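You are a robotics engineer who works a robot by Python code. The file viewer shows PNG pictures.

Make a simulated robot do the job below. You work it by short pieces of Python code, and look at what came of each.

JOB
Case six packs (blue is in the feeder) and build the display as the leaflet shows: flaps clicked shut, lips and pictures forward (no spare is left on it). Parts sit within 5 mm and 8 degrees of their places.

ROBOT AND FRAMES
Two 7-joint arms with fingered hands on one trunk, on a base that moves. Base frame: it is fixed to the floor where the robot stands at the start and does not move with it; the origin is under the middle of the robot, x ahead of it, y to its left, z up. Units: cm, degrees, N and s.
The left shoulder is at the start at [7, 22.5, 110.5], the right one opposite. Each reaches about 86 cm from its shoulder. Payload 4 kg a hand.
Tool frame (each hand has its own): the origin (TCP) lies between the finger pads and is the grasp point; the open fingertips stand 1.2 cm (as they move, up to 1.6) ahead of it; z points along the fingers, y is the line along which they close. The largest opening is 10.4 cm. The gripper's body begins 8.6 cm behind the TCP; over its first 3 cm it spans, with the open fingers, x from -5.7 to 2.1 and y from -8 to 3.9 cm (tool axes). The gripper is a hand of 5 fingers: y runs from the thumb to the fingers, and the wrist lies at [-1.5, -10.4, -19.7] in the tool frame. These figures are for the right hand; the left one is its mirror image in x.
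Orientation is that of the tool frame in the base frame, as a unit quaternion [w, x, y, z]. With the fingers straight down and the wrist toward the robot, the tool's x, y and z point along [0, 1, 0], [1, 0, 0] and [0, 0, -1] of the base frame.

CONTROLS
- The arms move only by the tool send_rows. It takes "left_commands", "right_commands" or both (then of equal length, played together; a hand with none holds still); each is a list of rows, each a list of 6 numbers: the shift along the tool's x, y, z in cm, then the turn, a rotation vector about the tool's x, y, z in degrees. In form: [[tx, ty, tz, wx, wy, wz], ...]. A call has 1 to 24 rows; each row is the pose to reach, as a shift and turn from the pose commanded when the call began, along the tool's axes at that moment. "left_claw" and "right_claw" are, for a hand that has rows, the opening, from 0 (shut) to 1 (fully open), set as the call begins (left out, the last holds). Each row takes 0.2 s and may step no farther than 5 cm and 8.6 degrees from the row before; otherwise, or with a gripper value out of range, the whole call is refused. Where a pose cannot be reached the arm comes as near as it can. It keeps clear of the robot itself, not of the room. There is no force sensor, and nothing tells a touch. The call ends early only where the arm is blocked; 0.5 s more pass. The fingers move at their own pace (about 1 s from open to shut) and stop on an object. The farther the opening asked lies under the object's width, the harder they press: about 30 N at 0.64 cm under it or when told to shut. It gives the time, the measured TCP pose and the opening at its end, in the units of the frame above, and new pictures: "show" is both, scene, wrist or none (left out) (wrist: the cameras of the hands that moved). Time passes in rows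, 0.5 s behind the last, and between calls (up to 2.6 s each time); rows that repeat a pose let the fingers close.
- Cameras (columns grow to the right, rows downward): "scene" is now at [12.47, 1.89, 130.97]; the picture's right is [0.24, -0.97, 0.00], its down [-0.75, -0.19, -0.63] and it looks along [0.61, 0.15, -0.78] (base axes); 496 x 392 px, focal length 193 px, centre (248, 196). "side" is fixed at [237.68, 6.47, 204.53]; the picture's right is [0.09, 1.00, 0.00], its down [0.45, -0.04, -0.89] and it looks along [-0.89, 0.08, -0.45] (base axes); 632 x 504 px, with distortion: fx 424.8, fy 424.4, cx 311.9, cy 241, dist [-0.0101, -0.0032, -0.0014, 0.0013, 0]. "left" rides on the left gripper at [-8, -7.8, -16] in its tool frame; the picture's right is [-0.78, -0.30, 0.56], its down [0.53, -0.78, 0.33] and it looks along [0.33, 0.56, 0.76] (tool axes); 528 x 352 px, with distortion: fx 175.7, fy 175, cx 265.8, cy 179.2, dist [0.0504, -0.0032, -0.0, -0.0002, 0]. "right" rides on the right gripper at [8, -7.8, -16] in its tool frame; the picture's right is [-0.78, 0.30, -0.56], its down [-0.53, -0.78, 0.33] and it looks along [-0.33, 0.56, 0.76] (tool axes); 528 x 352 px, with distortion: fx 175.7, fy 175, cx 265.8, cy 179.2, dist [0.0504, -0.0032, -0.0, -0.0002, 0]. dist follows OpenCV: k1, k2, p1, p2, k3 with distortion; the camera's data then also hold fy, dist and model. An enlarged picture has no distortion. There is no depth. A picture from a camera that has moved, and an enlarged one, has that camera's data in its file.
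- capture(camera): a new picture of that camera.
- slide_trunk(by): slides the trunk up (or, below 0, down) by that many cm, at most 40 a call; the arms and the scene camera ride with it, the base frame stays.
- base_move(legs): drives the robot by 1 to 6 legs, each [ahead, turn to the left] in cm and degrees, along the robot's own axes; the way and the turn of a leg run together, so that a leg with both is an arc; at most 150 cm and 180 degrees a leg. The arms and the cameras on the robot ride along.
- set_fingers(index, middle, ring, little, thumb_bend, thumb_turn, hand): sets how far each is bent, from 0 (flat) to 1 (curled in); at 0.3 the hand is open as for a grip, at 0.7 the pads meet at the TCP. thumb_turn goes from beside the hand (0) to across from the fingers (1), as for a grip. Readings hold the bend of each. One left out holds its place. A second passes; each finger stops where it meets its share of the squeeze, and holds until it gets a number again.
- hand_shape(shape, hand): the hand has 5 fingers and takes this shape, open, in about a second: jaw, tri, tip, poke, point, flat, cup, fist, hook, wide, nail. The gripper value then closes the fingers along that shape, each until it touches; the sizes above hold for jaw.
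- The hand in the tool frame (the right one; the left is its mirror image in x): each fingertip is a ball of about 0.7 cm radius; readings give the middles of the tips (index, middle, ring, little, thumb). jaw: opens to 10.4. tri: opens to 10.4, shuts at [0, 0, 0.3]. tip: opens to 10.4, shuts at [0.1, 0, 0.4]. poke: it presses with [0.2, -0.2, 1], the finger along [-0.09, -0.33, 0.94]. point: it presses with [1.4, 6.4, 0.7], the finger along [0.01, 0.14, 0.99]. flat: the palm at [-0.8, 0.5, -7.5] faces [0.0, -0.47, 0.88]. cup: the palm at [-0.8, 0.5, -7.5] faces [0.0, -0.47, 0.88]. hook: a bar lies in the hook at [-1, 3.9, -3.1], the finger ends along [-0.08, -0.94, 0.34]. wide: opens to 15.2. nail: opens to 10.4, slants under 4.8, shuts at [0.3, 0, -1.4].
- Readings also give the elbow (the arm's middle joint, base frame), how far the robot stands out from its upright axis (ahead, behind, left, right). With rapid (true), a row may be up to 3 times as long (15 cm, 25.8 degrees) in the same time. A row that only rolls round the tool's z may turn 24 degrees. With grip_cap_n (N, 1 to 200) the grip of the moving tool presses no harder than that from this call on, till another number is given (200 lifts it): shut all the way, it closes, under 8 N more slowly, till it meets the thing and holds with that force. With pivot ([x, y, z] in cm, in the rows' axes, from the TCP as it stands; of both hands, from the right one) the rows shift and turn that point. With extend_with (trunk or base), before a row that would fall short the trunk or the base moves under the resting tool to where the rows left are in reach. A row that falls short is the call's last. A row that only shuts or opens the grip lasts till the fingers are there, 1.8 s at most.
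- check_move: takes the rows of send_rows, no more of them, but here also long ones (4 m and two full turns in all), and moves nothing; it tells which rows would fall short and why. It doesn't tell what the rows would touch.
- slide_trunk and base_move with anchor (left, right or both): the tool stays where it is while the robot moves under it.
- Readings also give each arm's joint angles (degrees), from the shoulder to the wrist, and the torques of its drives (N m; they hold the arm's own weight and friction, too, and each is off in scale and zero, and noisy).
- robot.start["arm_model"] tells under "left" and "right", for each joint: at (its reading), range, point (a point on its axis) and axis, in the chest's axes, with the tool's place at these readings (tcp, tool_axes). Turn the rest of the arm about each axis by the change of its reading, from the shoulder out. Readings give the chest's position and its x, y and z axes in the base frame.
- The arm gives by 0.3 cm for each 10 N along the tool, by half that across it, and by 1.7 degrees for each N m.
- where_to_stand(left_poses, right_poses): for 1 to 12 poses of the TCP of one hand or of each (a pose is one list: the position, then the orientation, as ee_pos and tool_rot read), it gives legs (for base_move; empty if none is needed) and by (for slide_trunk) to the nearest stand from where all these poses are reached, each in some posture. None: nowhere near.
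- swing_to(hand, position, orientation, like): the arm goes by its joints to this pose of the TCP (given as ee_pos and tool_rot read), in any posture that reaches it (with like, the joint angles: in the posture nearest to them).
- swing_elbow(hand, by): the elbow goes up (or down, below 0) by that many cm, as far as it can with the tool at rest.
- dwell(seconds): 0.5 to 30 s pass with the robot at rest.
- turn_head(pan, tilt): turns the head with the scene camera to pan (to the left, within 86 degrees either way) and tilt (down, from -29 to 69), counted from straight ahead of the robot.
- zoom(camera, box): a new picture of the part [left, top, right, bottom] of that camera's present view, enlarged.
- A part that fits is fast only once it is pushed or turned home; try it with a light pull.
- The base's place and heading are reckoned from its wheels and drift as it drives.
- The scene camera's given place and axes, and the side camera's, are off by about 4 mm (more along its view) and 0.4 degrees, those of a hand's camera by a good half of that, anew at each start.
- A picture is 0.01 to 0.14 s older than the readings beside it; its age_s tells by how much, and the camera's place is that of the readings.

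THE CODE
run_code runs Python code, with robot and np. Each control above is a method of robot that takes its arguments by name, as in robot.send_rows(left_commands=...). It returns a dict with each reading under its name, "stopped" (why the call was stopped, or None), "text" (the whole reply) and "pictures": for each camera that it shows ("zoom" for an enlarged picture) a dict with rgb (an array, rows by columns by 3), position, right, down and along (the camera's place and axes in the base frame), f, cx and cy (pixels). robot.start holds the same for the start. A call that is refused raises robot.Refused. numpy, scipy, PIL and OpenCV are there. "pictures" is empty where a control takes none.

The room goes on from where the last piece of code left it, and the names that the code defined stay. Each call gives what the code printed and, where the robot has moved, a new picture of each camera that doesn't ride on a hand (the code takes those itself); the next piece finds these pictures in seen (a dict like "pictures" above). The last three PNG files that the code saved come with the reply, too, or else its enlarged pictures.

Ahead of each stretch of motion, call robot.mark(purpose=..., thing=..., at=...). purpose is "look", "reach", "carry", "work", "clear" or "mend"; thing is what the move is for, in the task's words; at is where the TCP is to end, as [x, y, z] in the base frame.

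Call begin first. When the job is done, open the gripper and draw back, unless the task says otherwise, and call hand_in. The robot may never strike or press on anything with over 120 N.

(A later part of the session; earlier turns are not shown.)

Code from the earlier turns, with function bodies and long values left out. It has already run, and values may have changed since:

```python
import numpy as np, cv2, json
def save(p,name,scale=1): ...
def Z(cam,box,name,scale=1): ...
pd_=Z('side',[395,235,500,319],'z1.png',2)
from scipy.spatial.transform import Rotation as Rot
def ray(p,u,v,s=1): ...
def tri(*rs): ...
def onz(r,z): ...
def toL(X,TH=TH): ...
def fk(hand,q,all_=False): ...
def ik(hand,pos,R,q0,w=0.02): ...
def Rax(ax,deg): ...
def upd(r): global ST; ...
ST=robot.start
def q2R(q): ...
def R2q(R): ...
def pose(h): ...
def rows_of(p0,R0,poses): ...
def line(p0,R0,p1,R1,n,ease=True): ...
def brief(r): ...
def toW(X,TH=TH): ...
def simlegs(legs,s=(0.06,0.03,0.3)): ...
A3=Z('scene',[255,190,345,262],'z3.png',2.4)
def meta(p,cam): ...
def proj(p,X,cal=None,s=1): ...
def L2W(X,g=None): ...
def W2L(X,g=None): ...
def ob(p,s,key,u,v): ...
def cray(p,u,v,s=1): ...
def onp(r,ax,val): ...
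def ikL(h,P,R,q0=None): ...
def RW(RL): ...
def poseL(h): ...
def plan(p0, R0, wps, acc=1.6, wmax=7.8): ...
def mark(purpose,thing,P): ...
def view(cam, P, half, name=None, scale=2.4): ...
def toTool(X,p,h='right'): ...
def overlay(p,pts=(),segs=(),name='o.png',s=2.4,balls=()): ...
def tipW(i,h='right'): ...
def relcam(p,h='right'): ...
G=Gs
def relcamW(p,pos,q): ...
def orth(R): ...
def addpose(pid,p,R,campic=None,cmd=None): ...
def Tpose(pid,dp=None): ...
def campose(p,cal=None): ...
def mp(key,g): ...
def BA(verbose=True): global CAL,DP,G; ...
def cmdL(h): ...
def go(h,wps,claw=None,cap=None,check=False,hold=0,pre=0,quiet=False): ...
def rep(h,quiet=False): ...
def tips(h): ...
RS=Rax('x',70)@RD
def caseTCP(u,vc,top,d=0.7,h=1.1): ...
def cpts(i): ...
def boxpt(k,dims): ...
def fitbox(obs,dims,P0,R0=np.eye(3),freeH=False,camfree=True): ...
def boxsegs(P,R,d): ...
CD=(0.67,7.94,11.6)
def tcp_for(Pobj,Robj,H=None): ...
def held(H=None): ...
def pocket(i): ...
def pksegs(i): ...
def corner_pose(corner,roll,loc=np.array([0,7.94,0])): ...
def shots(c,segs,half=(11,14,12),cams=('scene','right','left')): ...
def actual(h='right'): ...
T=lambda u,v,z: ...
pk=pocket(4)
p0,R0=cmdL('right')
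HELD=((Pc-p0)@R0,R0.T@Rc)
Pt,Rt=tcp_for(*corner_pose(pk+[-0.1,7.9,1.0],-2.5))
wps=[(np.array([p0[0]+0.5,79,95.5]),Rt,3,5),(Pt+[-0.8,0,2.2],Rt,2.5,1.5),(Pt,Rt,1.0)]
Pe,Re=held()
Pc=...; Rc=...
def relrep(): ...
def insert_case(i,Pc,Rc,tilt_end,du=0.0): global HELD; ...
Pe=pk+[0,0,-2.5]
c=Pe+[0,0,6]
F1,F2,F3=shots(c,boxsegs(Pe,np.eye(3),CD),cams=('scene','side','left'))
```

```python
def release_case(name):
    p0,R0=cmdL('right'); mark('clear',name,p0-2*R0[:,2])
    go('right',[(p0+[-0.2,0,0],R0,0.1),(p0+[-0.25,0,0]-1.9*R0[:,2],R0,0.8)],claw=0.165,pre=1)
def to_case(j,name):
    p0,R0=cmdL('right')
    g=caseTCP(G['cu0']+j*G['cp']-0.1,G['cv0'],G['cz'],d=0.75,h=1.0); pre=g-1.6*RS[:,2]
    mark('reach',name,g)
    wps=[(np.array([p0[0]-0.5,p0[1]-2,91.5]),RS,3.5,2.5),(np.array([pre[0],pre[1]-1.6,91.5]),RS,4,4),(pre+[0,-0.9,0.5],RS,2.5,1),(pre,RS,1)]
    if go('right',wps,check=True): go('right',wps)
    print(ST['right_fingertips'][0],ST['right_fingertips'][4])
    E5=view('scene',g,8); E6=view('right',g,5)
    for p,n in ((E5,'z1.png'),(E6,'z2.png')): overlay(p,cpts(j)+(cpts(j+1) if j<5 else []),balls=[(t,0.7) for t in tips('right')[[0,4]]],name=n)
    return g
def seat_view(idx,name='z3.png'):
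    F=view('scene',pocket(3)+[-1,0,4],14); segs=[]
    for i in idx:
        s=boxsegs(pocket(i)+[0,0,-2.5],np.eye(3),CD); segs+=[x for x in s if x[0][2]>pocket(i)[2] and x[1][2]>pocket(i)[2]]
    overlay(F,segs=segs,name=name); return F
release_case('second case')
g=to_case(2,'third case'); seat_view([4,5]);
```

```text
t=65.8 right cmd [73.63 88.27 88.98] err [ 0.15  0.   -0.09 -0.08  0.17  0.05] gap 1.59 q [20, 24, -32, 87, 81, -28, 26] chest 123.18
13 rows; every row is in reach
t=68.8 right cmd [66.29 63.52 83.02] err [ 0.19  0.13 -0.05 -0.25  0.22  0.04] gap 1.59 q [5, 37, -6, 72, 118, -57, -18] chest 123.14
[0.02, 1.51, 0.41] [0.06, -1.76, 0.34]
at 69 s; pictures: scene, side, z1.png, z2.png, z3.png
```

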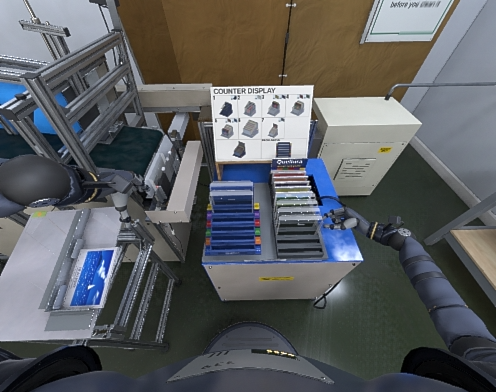

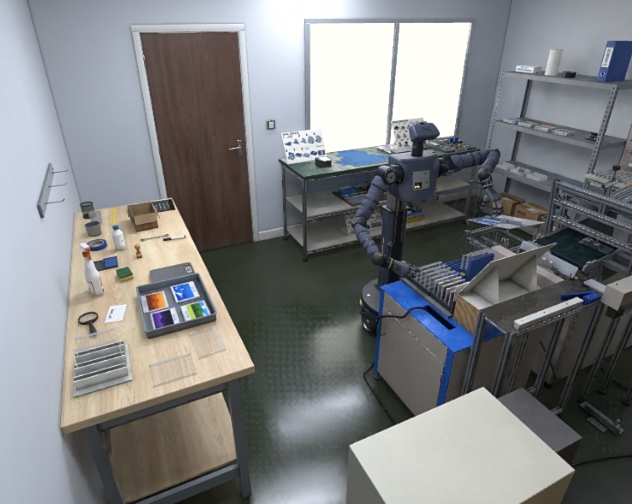

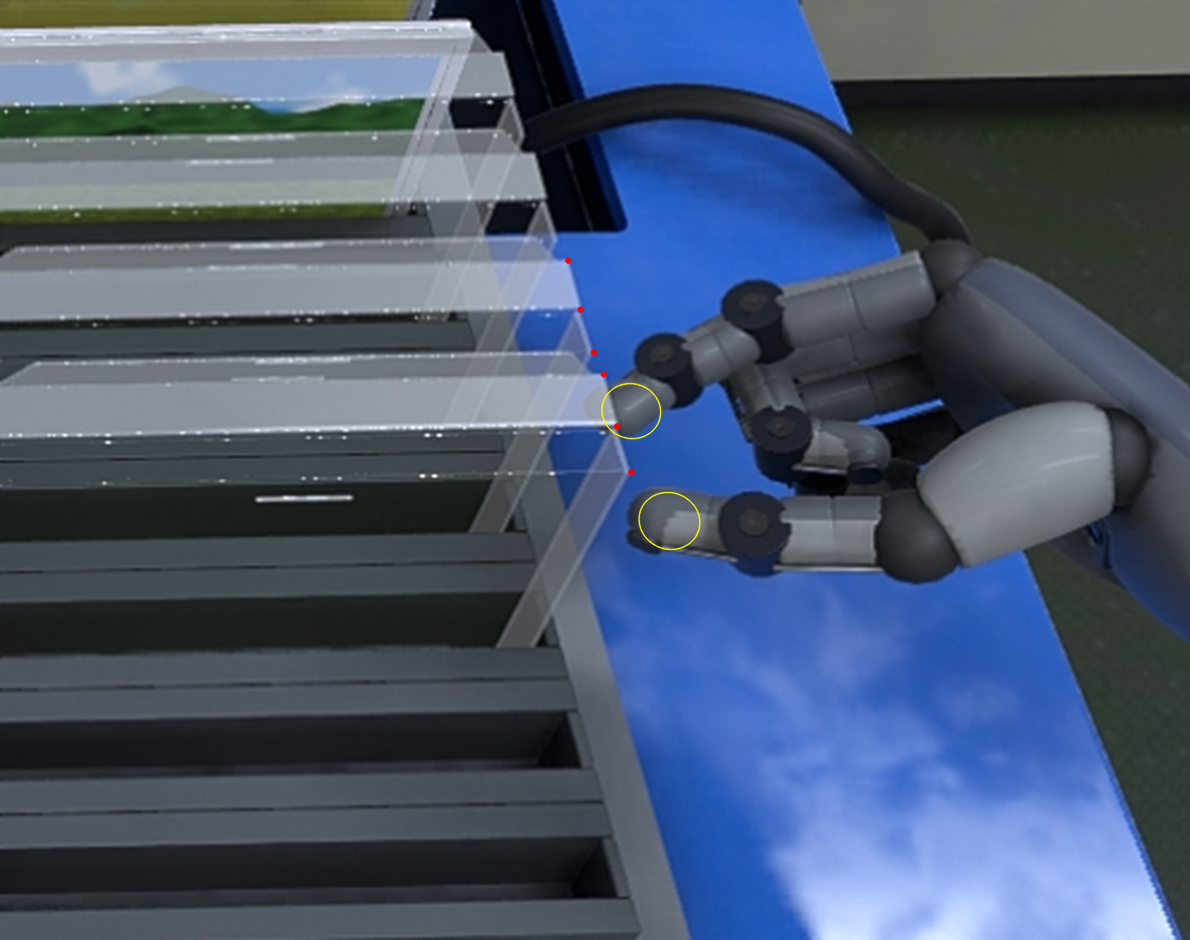

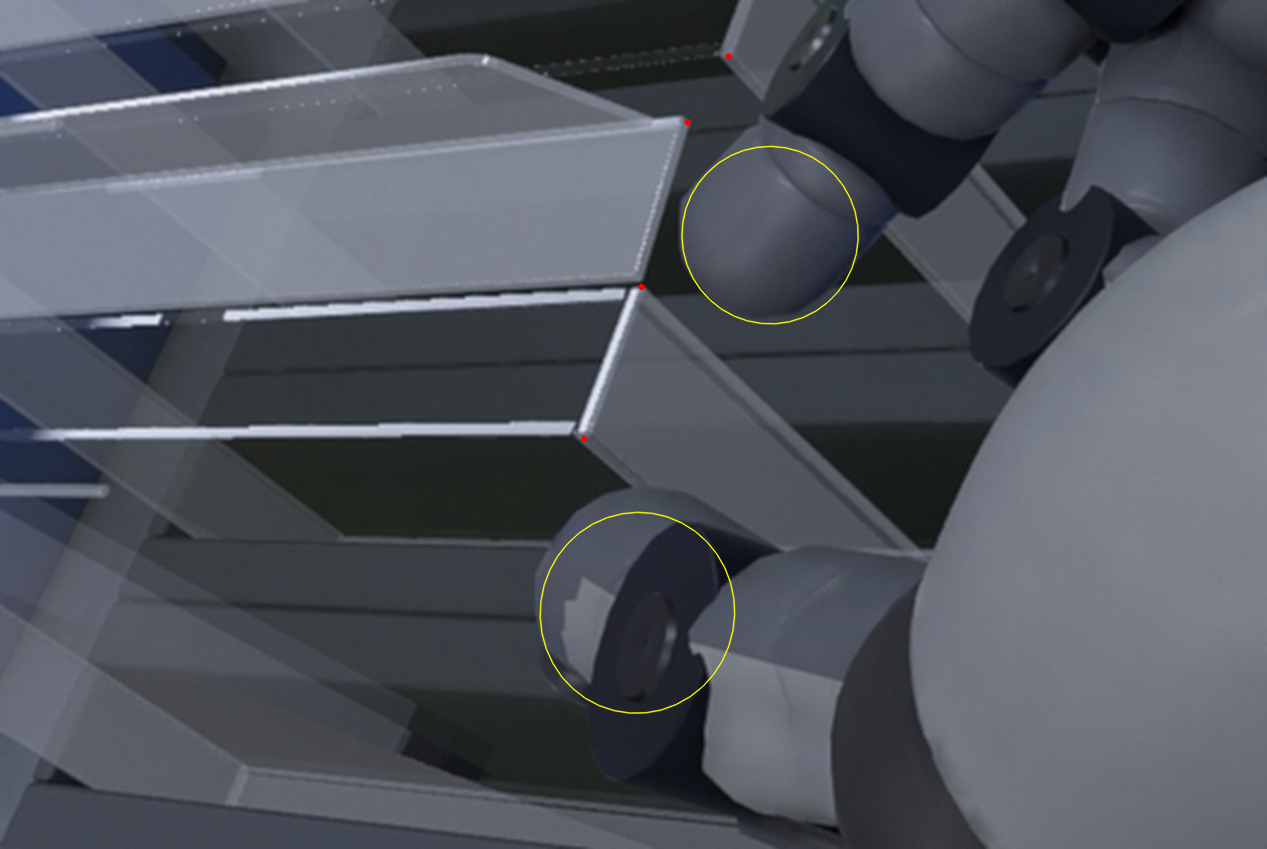

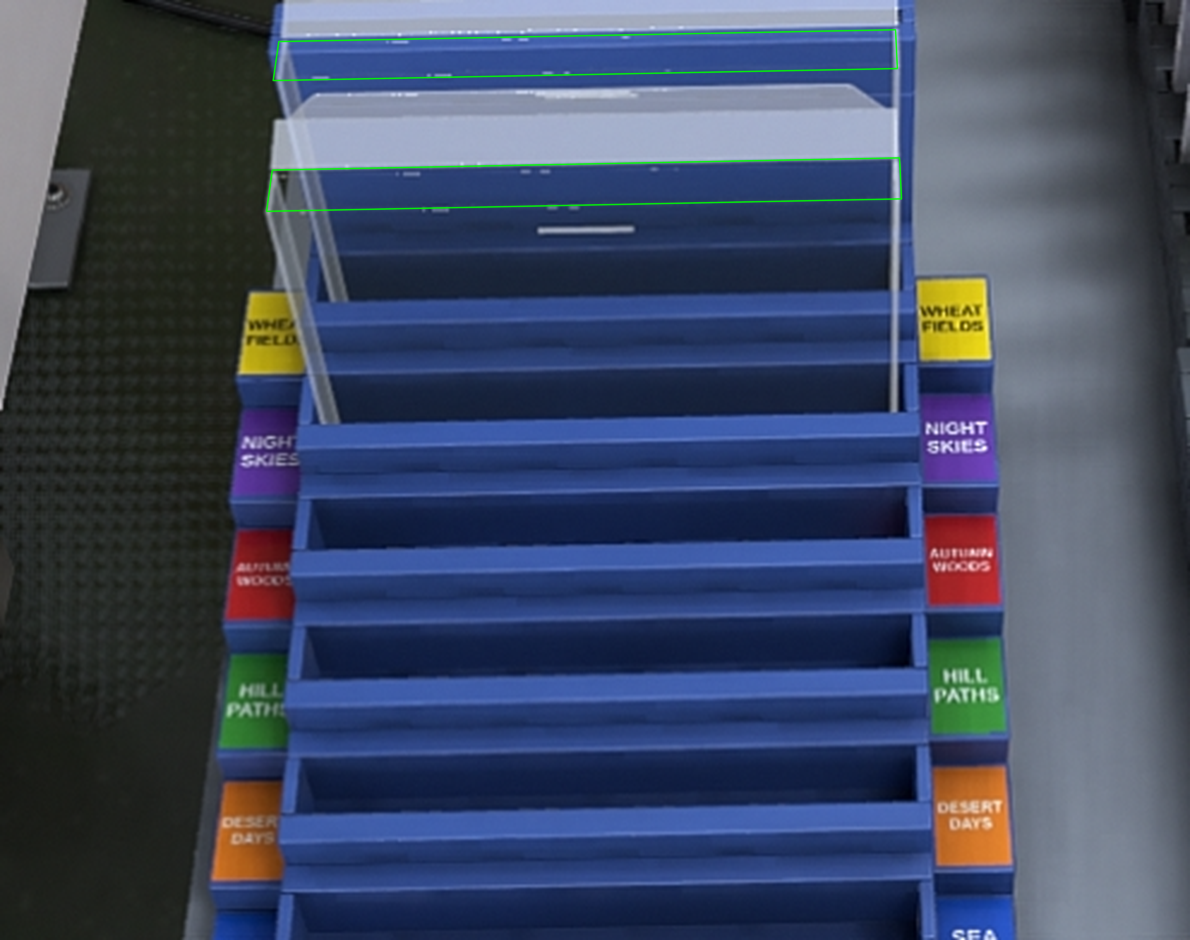

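```python
HELD0=HELD
def pick_and_hover(g,i,name):
    global HELD,pk,Pe,Re,F1,F2,F3
    go('right',[(g,RS,0.6)],quiet=True)
    go('right',[],claw=0,cap=24,hold=6)
    print(ST['right_fingertips'][0],ST['right_fingertips'][4])
    HELD=HELD0; pk=pocket(i)
    Pt,Rt=tcp_for(*corner_pose(pk+[-0.15,7.9,1.8],-3.5)); print(Pt,Rt[:,2])
    mark('carry',name,Pt+[0,0,-5])
    ut=min(g[0]-1.5,Pt[0]-1.0)
    wps=[(g+[0,0,3.6],RS,1.2,0.5),(g+[-1.5,0,9],RS,2.5,2),(np.array([g[0]-1.5,g[1]+3,max(Pt[2]+2.5,93.5)]),RS,2.5,3),(np.array([ut,80,max(Pt[2]+2.5,93.5)]),Rt,3,5),(Pt+[-0.8,0,1.8],Rt,2.5,1.5),(Pt,Rt,1.0)]
    if go('right',wps,check=True): go('right',wps,hold=2)
    print(ST['right_fingertips'][0],ST['right_fingertips'][4])
    Pe,Re=held(); c=Pe+[0,0,4]
    F1,F2,F3=shots(c,[],half=(11,14,12),cams=('scene','right','left'))
pick_and_hover(g+[0,-0.03,0],3,'third case')
```

```text
t=71.9 right cmd [66.29 65.   82.47] err [ 0.1   0.06 -0.11 -0.25  0.22  0.04] gap 0.69 q [4, 36, -7, 74, 116, -55, -17] chest 123.14
[0.16, 0.82, 0.4] [0.1, -1.31, 0.26]
[70.49 90.71 92.38] [ 0.03  0.96 -0.28]
19 rows; every row is in reach
t=76.4 right cmd [70.49 90.71 92.38] err [ 0.01 -0.11 -0.09 -0.23  0.16 -0.11] gap 0.68 q [16, 26, -34, 98, 70, -27, 41] chest 123.19
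[0.1, 0.93, 0.41] [0.11, -1.3, 0.3]
at 76 s; pictures: scene, side, z1.png, z2.png, z3.png
```

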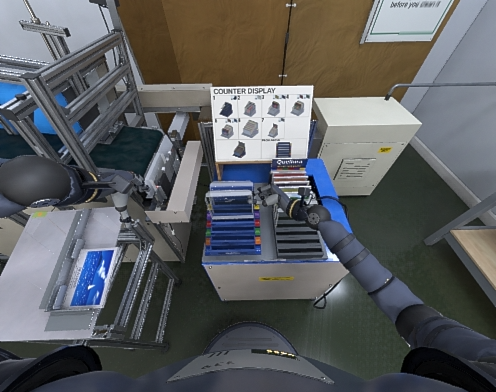

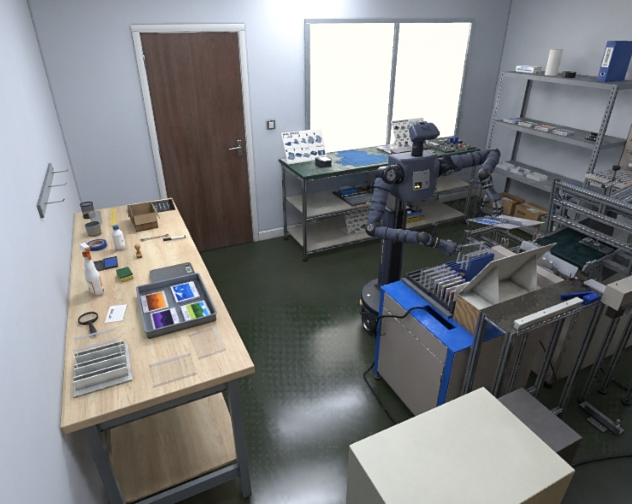

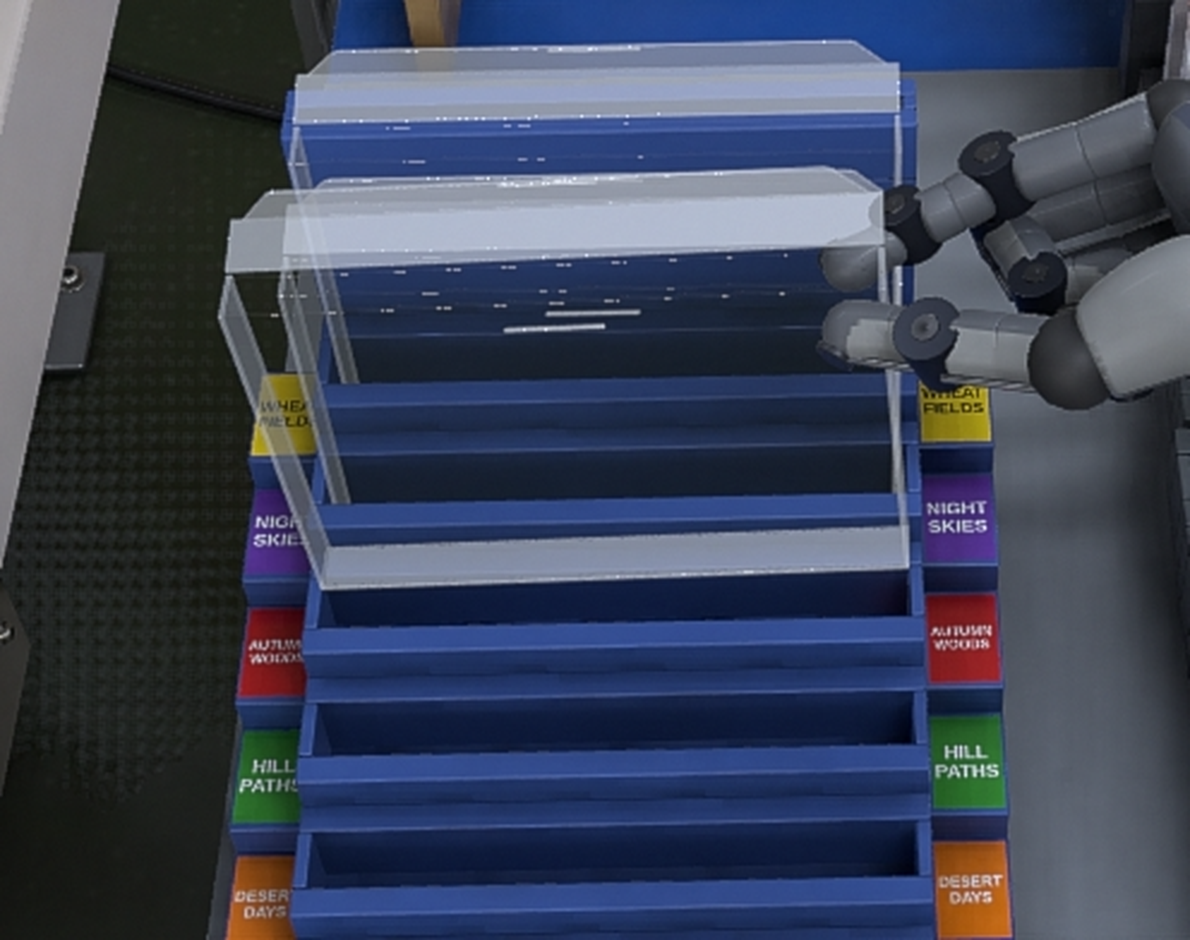

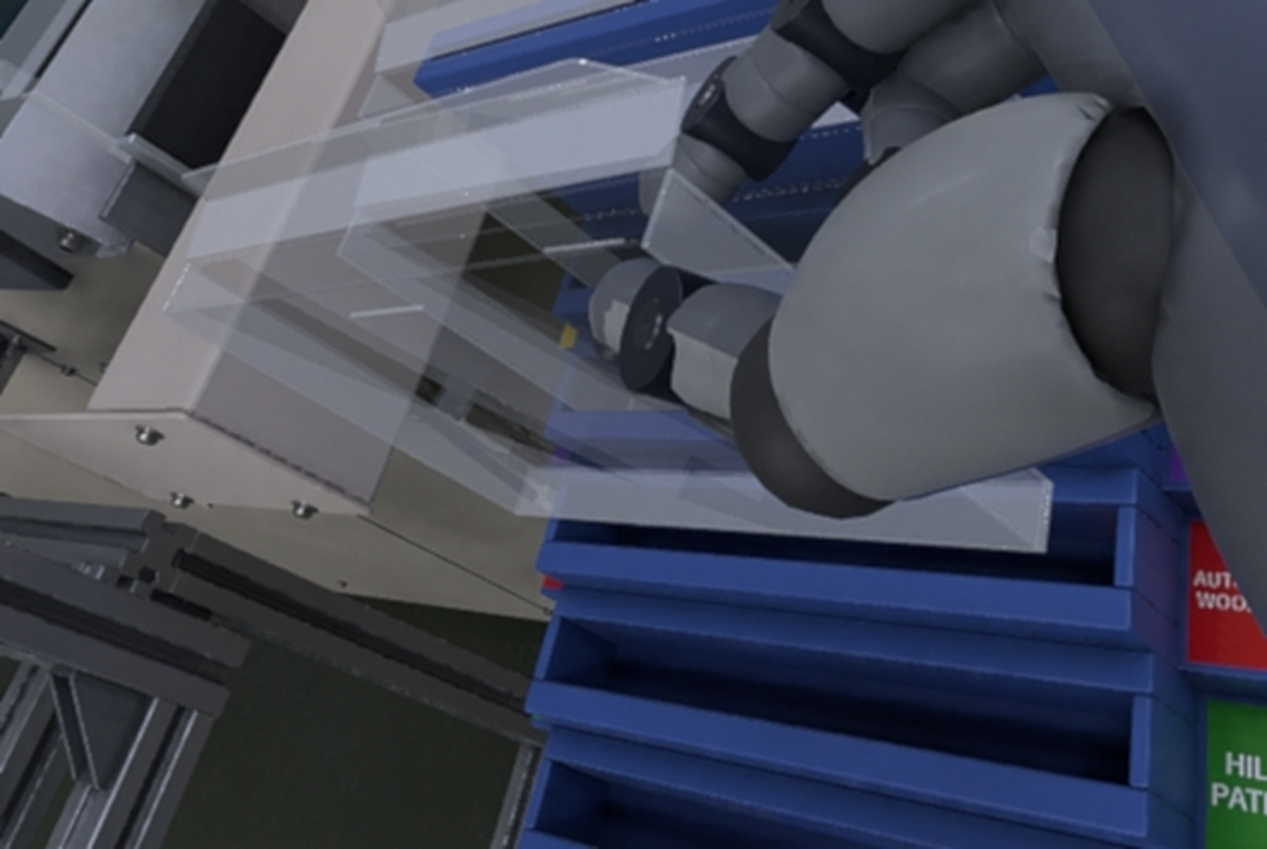

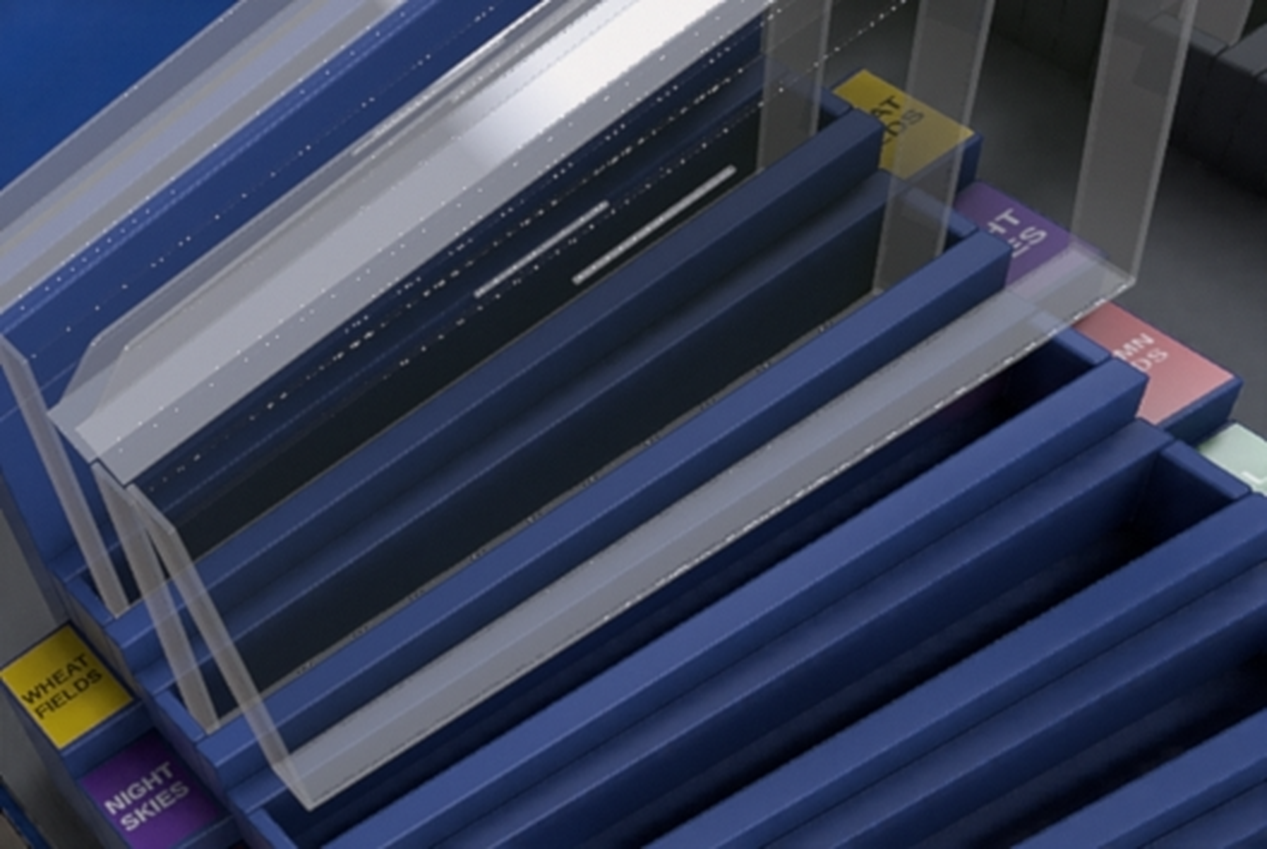

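```python
Pc,Rc=fitbox([(F1,2.4,{'tBL':(225,274),'tFL':(219,316),'bFL':(319,589),'bBL':(324,547),'bFR':(911,567),'bBR':(908,526),'tBR':(885,246)}),
 (F2,2.4,{'tFL':(163,310),'tBL':(186,262),'bFR':(1047,553),'bBR':(1053,482),'tFR':(642,248),'tBR':(670,167),'bFL':(515,514)}),
 (F3,2.4,{'bFL':(310,812),'bBL':(271,768),'bFR':(1137,284),'bBR':(1071,238),'tBL':(126,487),'tFL':(178,531)})],CD,Pe)
relrep()
def okfit(): return np.linalg.norm(Pc-Pe)<1.0 and np.degrees(Rot.from_matrix(Rc@Re.T).magnitude())<6
def seated(i):
    global F1,F2,F3
    Pe=pocket(i)+[0,0,-2.5]; F1,F2,F3=shots(Pe+[0,0,6],boxsegs(Pe,np.eye(3),CD),cams=('scene','side','left'))
if okfit(): insert_case(3,Pc,Rc,25,du=-0.03); seated(3)
```

```text
bottom [70.26 97.67 81.27] rot [-3.49  0.87 -1.14] H 11.6 sd [  0.02   0.01   0.03   0.08   0.12   0.09 100.  ] res [0, 1, -1, 2, 0, 0, 1, 1, -2, 0, 0, 0, 0, 0, -3, 2, 0, 0, -1, 0, -1, 0, 1, -1, 1, 0, 0, 0, 0, -2, 1, -1, -1, -3, 1, 3, 1, -2, -5, 0]
euler [-3.5   0.83 -1.17] corners rel pocket [-0.17  7.8   1.91] [-0.48 -8.05  2.88] top [-0.14  0.58 13.97]
tilt 15.177803323183367 [70.76 90.64 90.72] [70.76 90.64 87.87] [70.76 90.19 87.11]
t=80.1 right cmd [70.76 90.19 87.11] err [ 0.26  0.05 -0.09 -0.13  0.32 -0.26] gap 0.64 q [18, 26, -38, 92, 66, -27, 37] chest 123.14
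at 80 s; pictures: scene, side, z1.png, z2.png, z3.png
```

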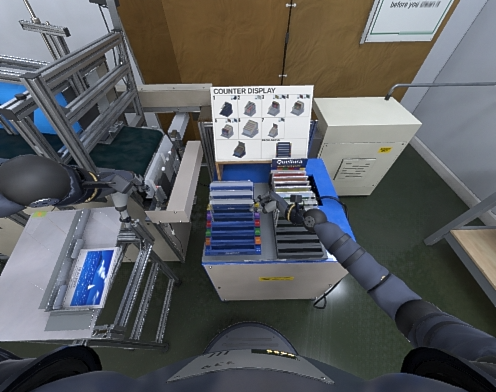

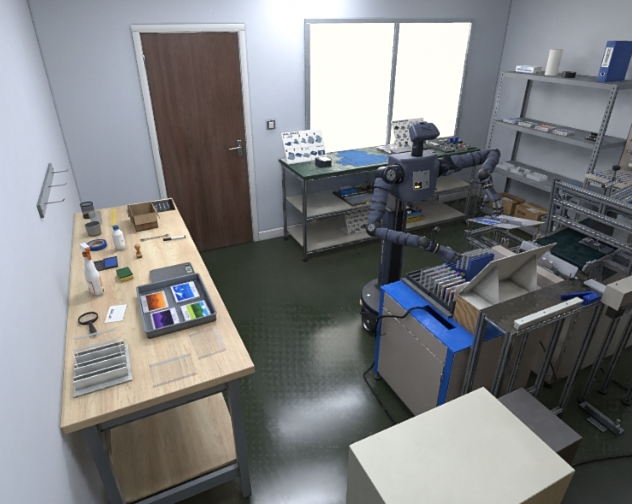

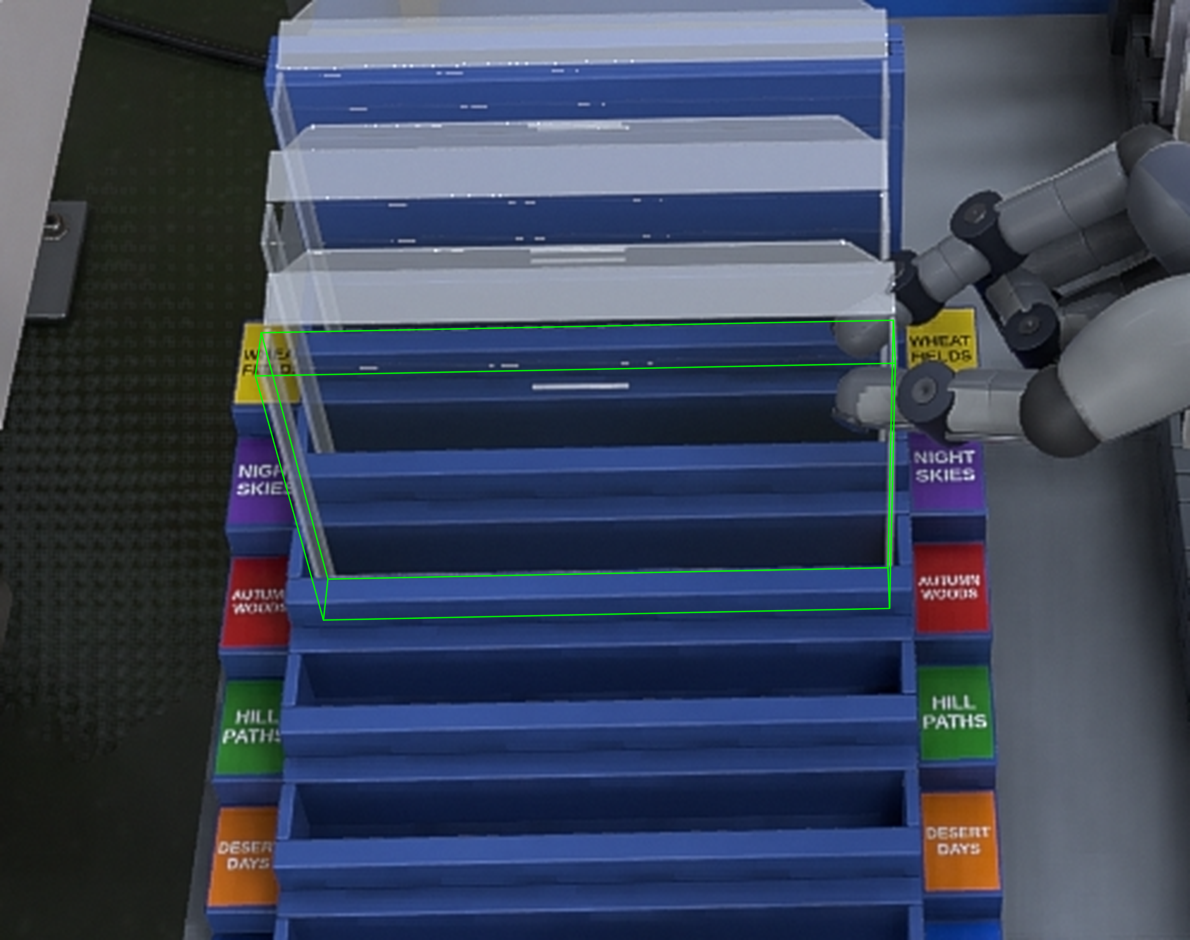

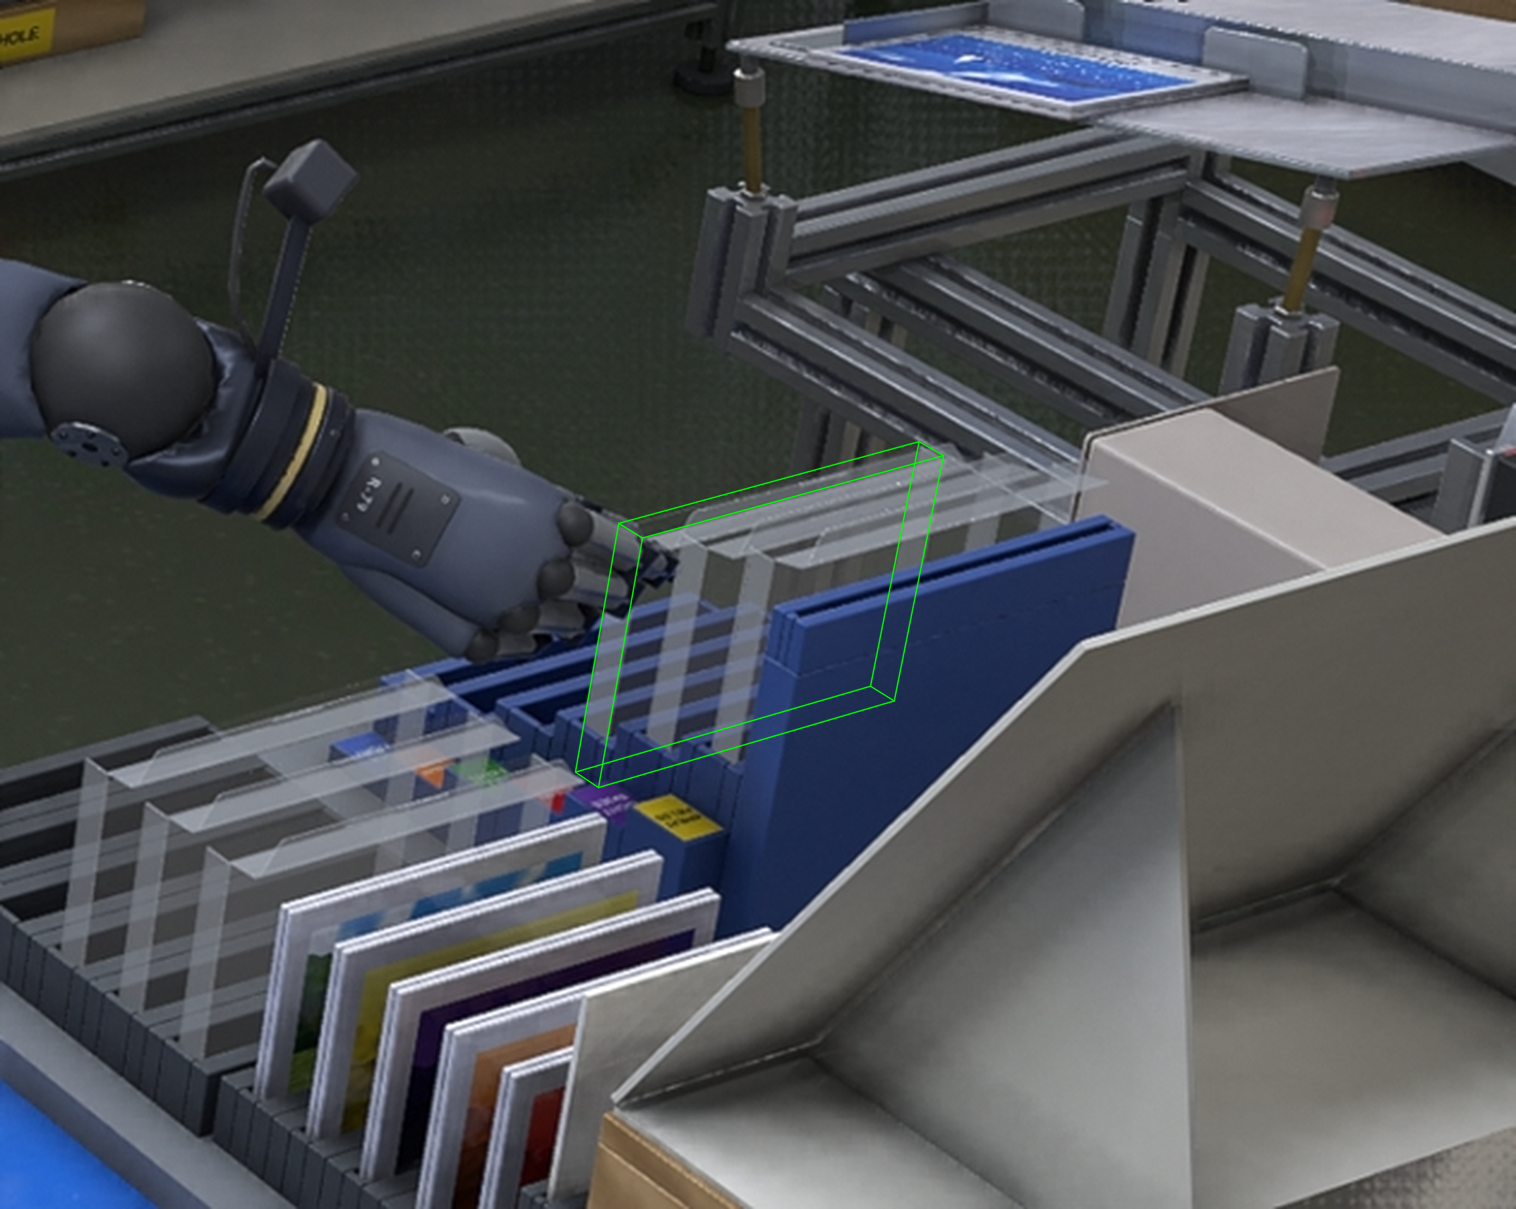

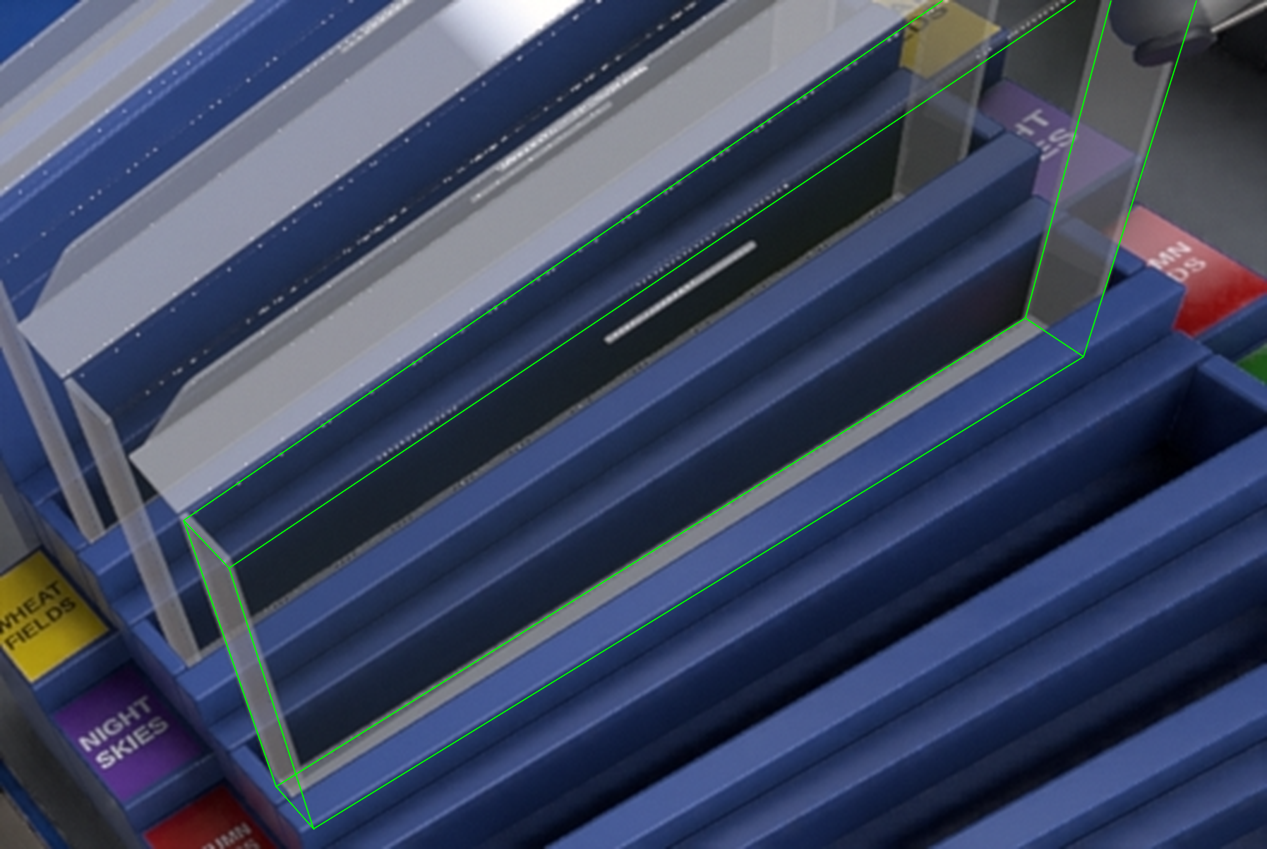

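```python
cab1=[(820,122),(860,102),(900,90),(950,88),(1000,96),(1050,118),(1100,150),(1140,185)]
cab2=[(430,945),(400,900),(350,875),(290,868),(230,880),(190,905),(160,940),(125,975)]
def dens(c): c=np.array(c,float); t=np.linspace(0,len(c)-1,40); return np.c_[np.interp(t,range(len(c)),c[:,0]),np.interp(t,range(len(c)),c[:,1])]
for a in cab1[1:7]:
    best=min((tri(cray(A3,*a,2.4),cray(pd_,*b,2)) for b in dens(cab2)),key=lambda x:x[1][0]); print(best)
release_case('third case')
g=to_case(3,'fourth case'); seat_view([3,4,5]);
```

```text
(array([87.48, 56.57, 70.63]), [0.03, 0.03])
(array([87.19, 55.33, 71.55]), [0.08, 0.08])
(array([86.72, 53.92, 72.27]), [0.02, 0.02])
(array([85.98, 52.29, 72.56]), [0.11, 0.11])
(array([85.19, 50.61, 72.23]), [0.1, 0.1])
(array([84.41, 48.83, 71.38]), [0.01, 0.01])
t=82.3 right cmd [70.47 88.46 87.91] err [ 0.04  0.21 -0.11 -0.18  0.18  0.14] gap 1.77 q [18, 29, -37, 95, 68, -28, 37] chest 123.14
13 rows; every row is in reach
t=85.3 right cmd [69.89 63.52 83.02] err [ 0.25 -0.09 -0.11 -0.14  0.22  0.15] gap 1.77 q [13, 36, -11, 63, 119, -58, -19] chest 123.2
[0.04, 1.68, 0.4] [0.07, -1.69, 0.27]
at 85 s; pictures: scene, side, z1.png, z2.png, z3.png
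```

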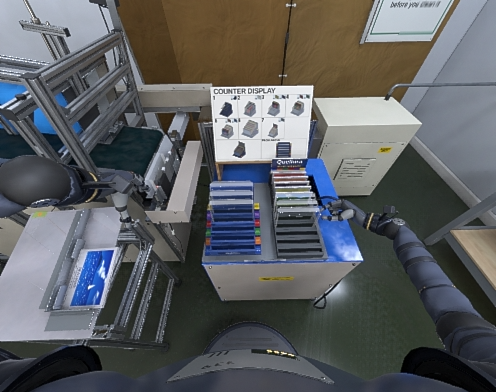

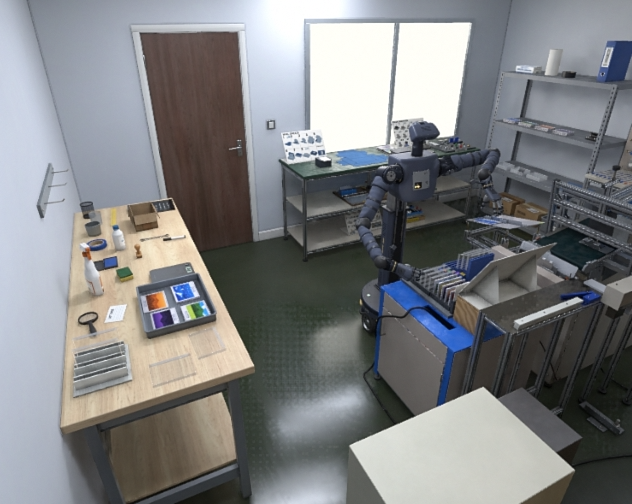

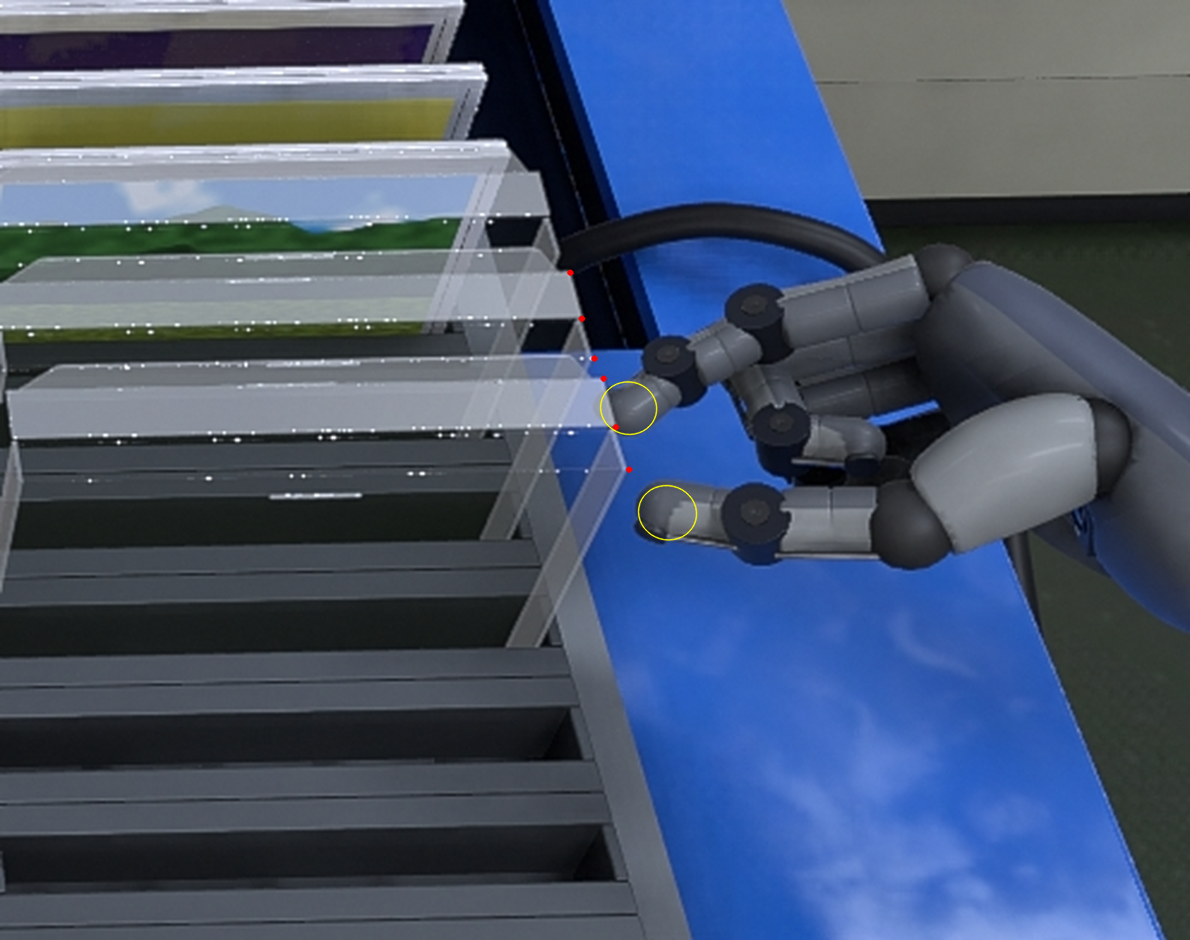

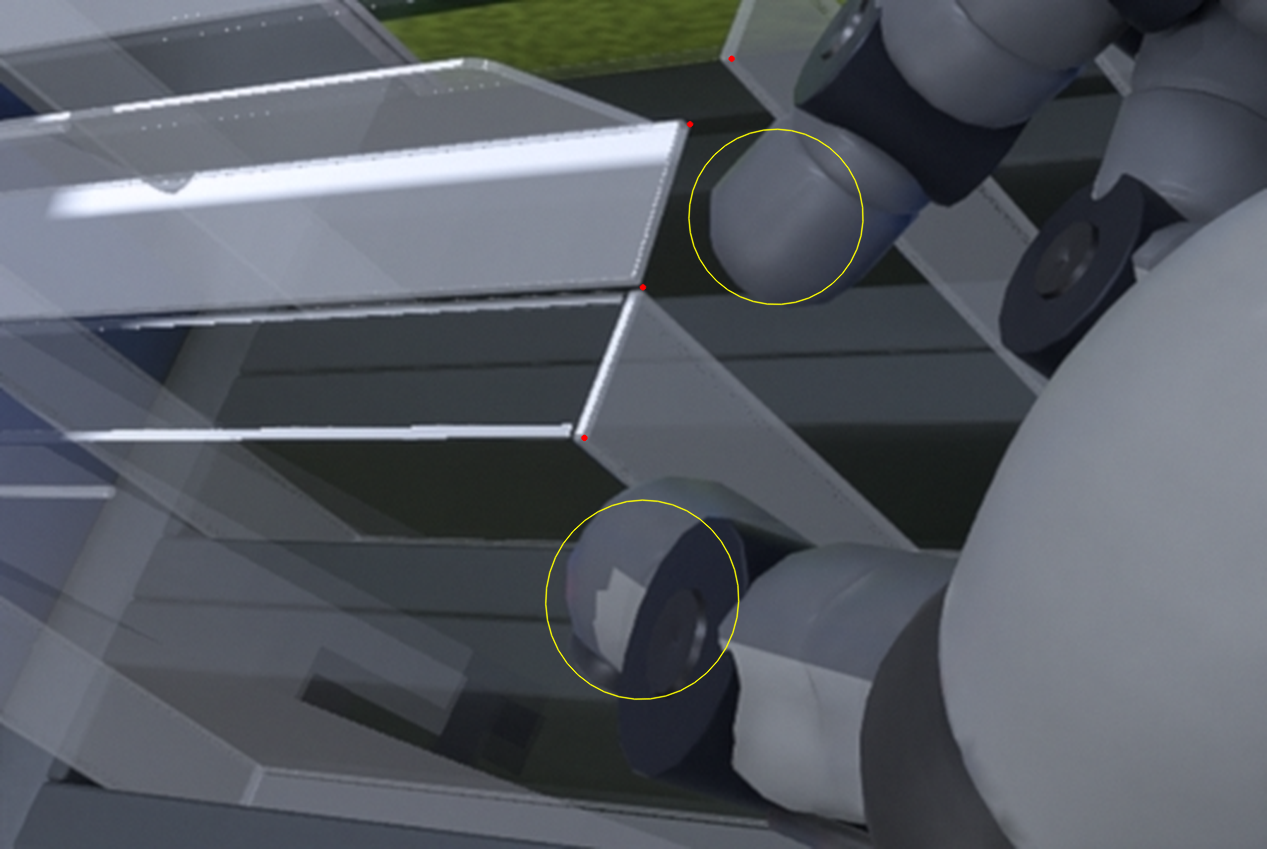

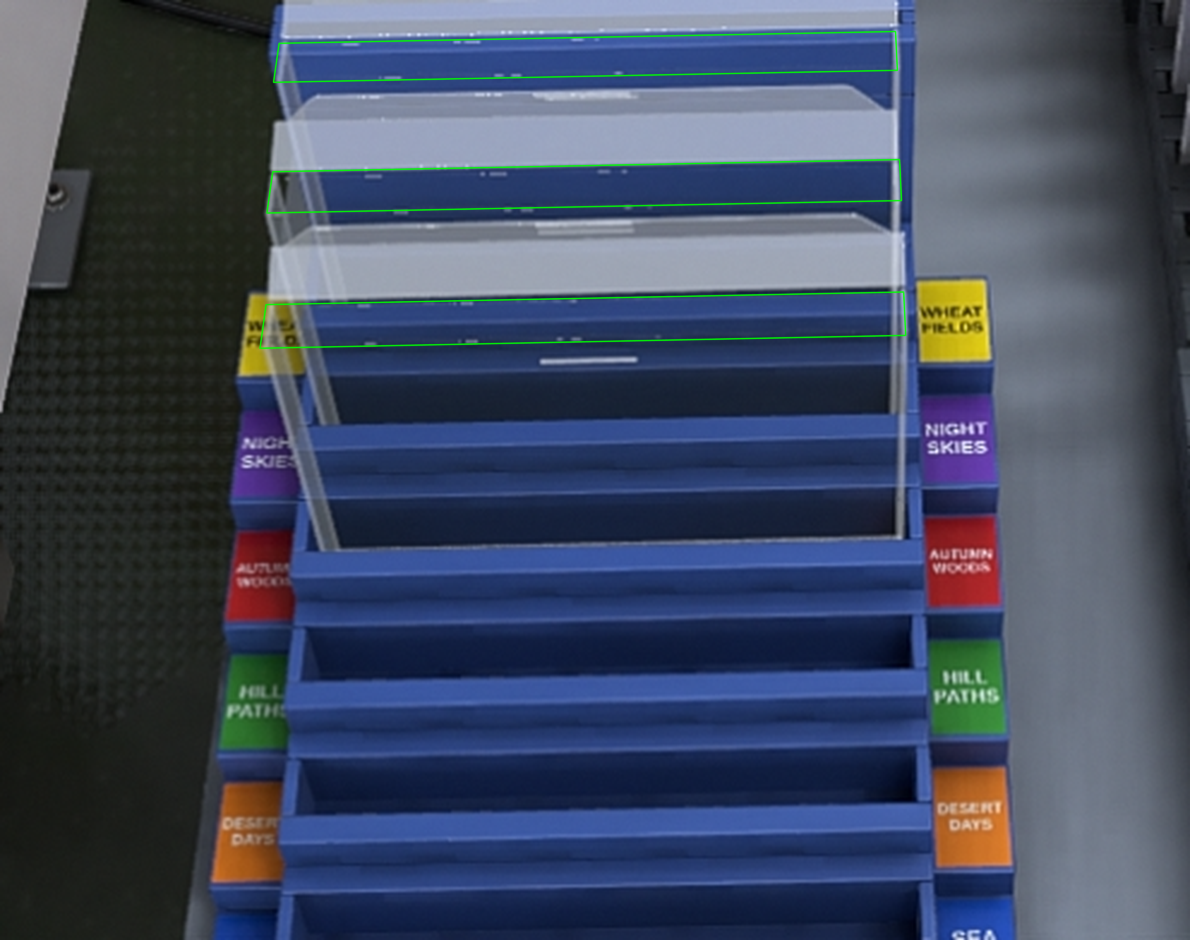

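```python
HELD0=HELD
def pick_and_hover(g,i,name):
    global HELD,pk,Pe,Re,F1,F2,F3
    go('right',[(g,RS,0.6)],quiet=True)
    go('right',[],claw=0,cap=24,hold=6)
    print(ST['right_fingertips'][0],ST['right_fingertips'][4])
    HELD=HELD0; pk=pocket(i)
    Pt,Rt=tcp_for(*corner_pose(pk+[-0.15,7.9,1.8],-3.5)); print(Pt,Rt[:,2])
    mark('carry',name,Pt+[0,0,-5])
    ut=Pt[0]-1.2; zt=Pt[2]+1.8
    wps=[(g+[0,0,3.6],RS,1.2,0.5),(np.array([g[0]-1.5,g[1],max(zt-2,88.5)]),RS,2.5,2),(np.array([ut,g[1]+5,zt]),Rt,3,3),(Pt+[-1.0,-1,1.6],Rt,3,2),(Pt,Rt,1.0)]
    if go('right',wps,check=True): go('right',wps,hold=2)
    print(ST['right_fingertips'][0],ST['right_fingertips'][4])
    Pe,Re=held(); c=Pe+[0,0,4]
    F1,F2,F3=shots(c,[],half=(11,14,12),cams=('scene','right','left'))
pick_and_hover(g+[-0.12,0.05,0.03],2,'fourth case')
```

```text
t=88.6 right cmd [69.77 65.08 82.5 ] err [-0.02 -0.13 -0.17 -0.16  0.09  0.06] gap 0.66 q [12, 36, -13, 65, 119, -56, -19] chest 123.18
[0.07, 0.95, 0.47] [0.05, -1.18, 0.32]
[67.33 90.82 91.09] [ 0.02  0.96 -0.28]
17 rows; every row is in reach
t=92.7 right cmd [67.33 90.82 91.09] err [ 0.05 -0.11 -0.18 -0.23  0.36  0.08] gap 0.65 q [14, 31, -39, 101, 72, -20, 40] chest 123.16
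[0.07, 0.95, 0.47] [0.05, -1.18, 0.32]
at 93 s; pictures: scene, side, z1.png, z2.png, z3.png
```

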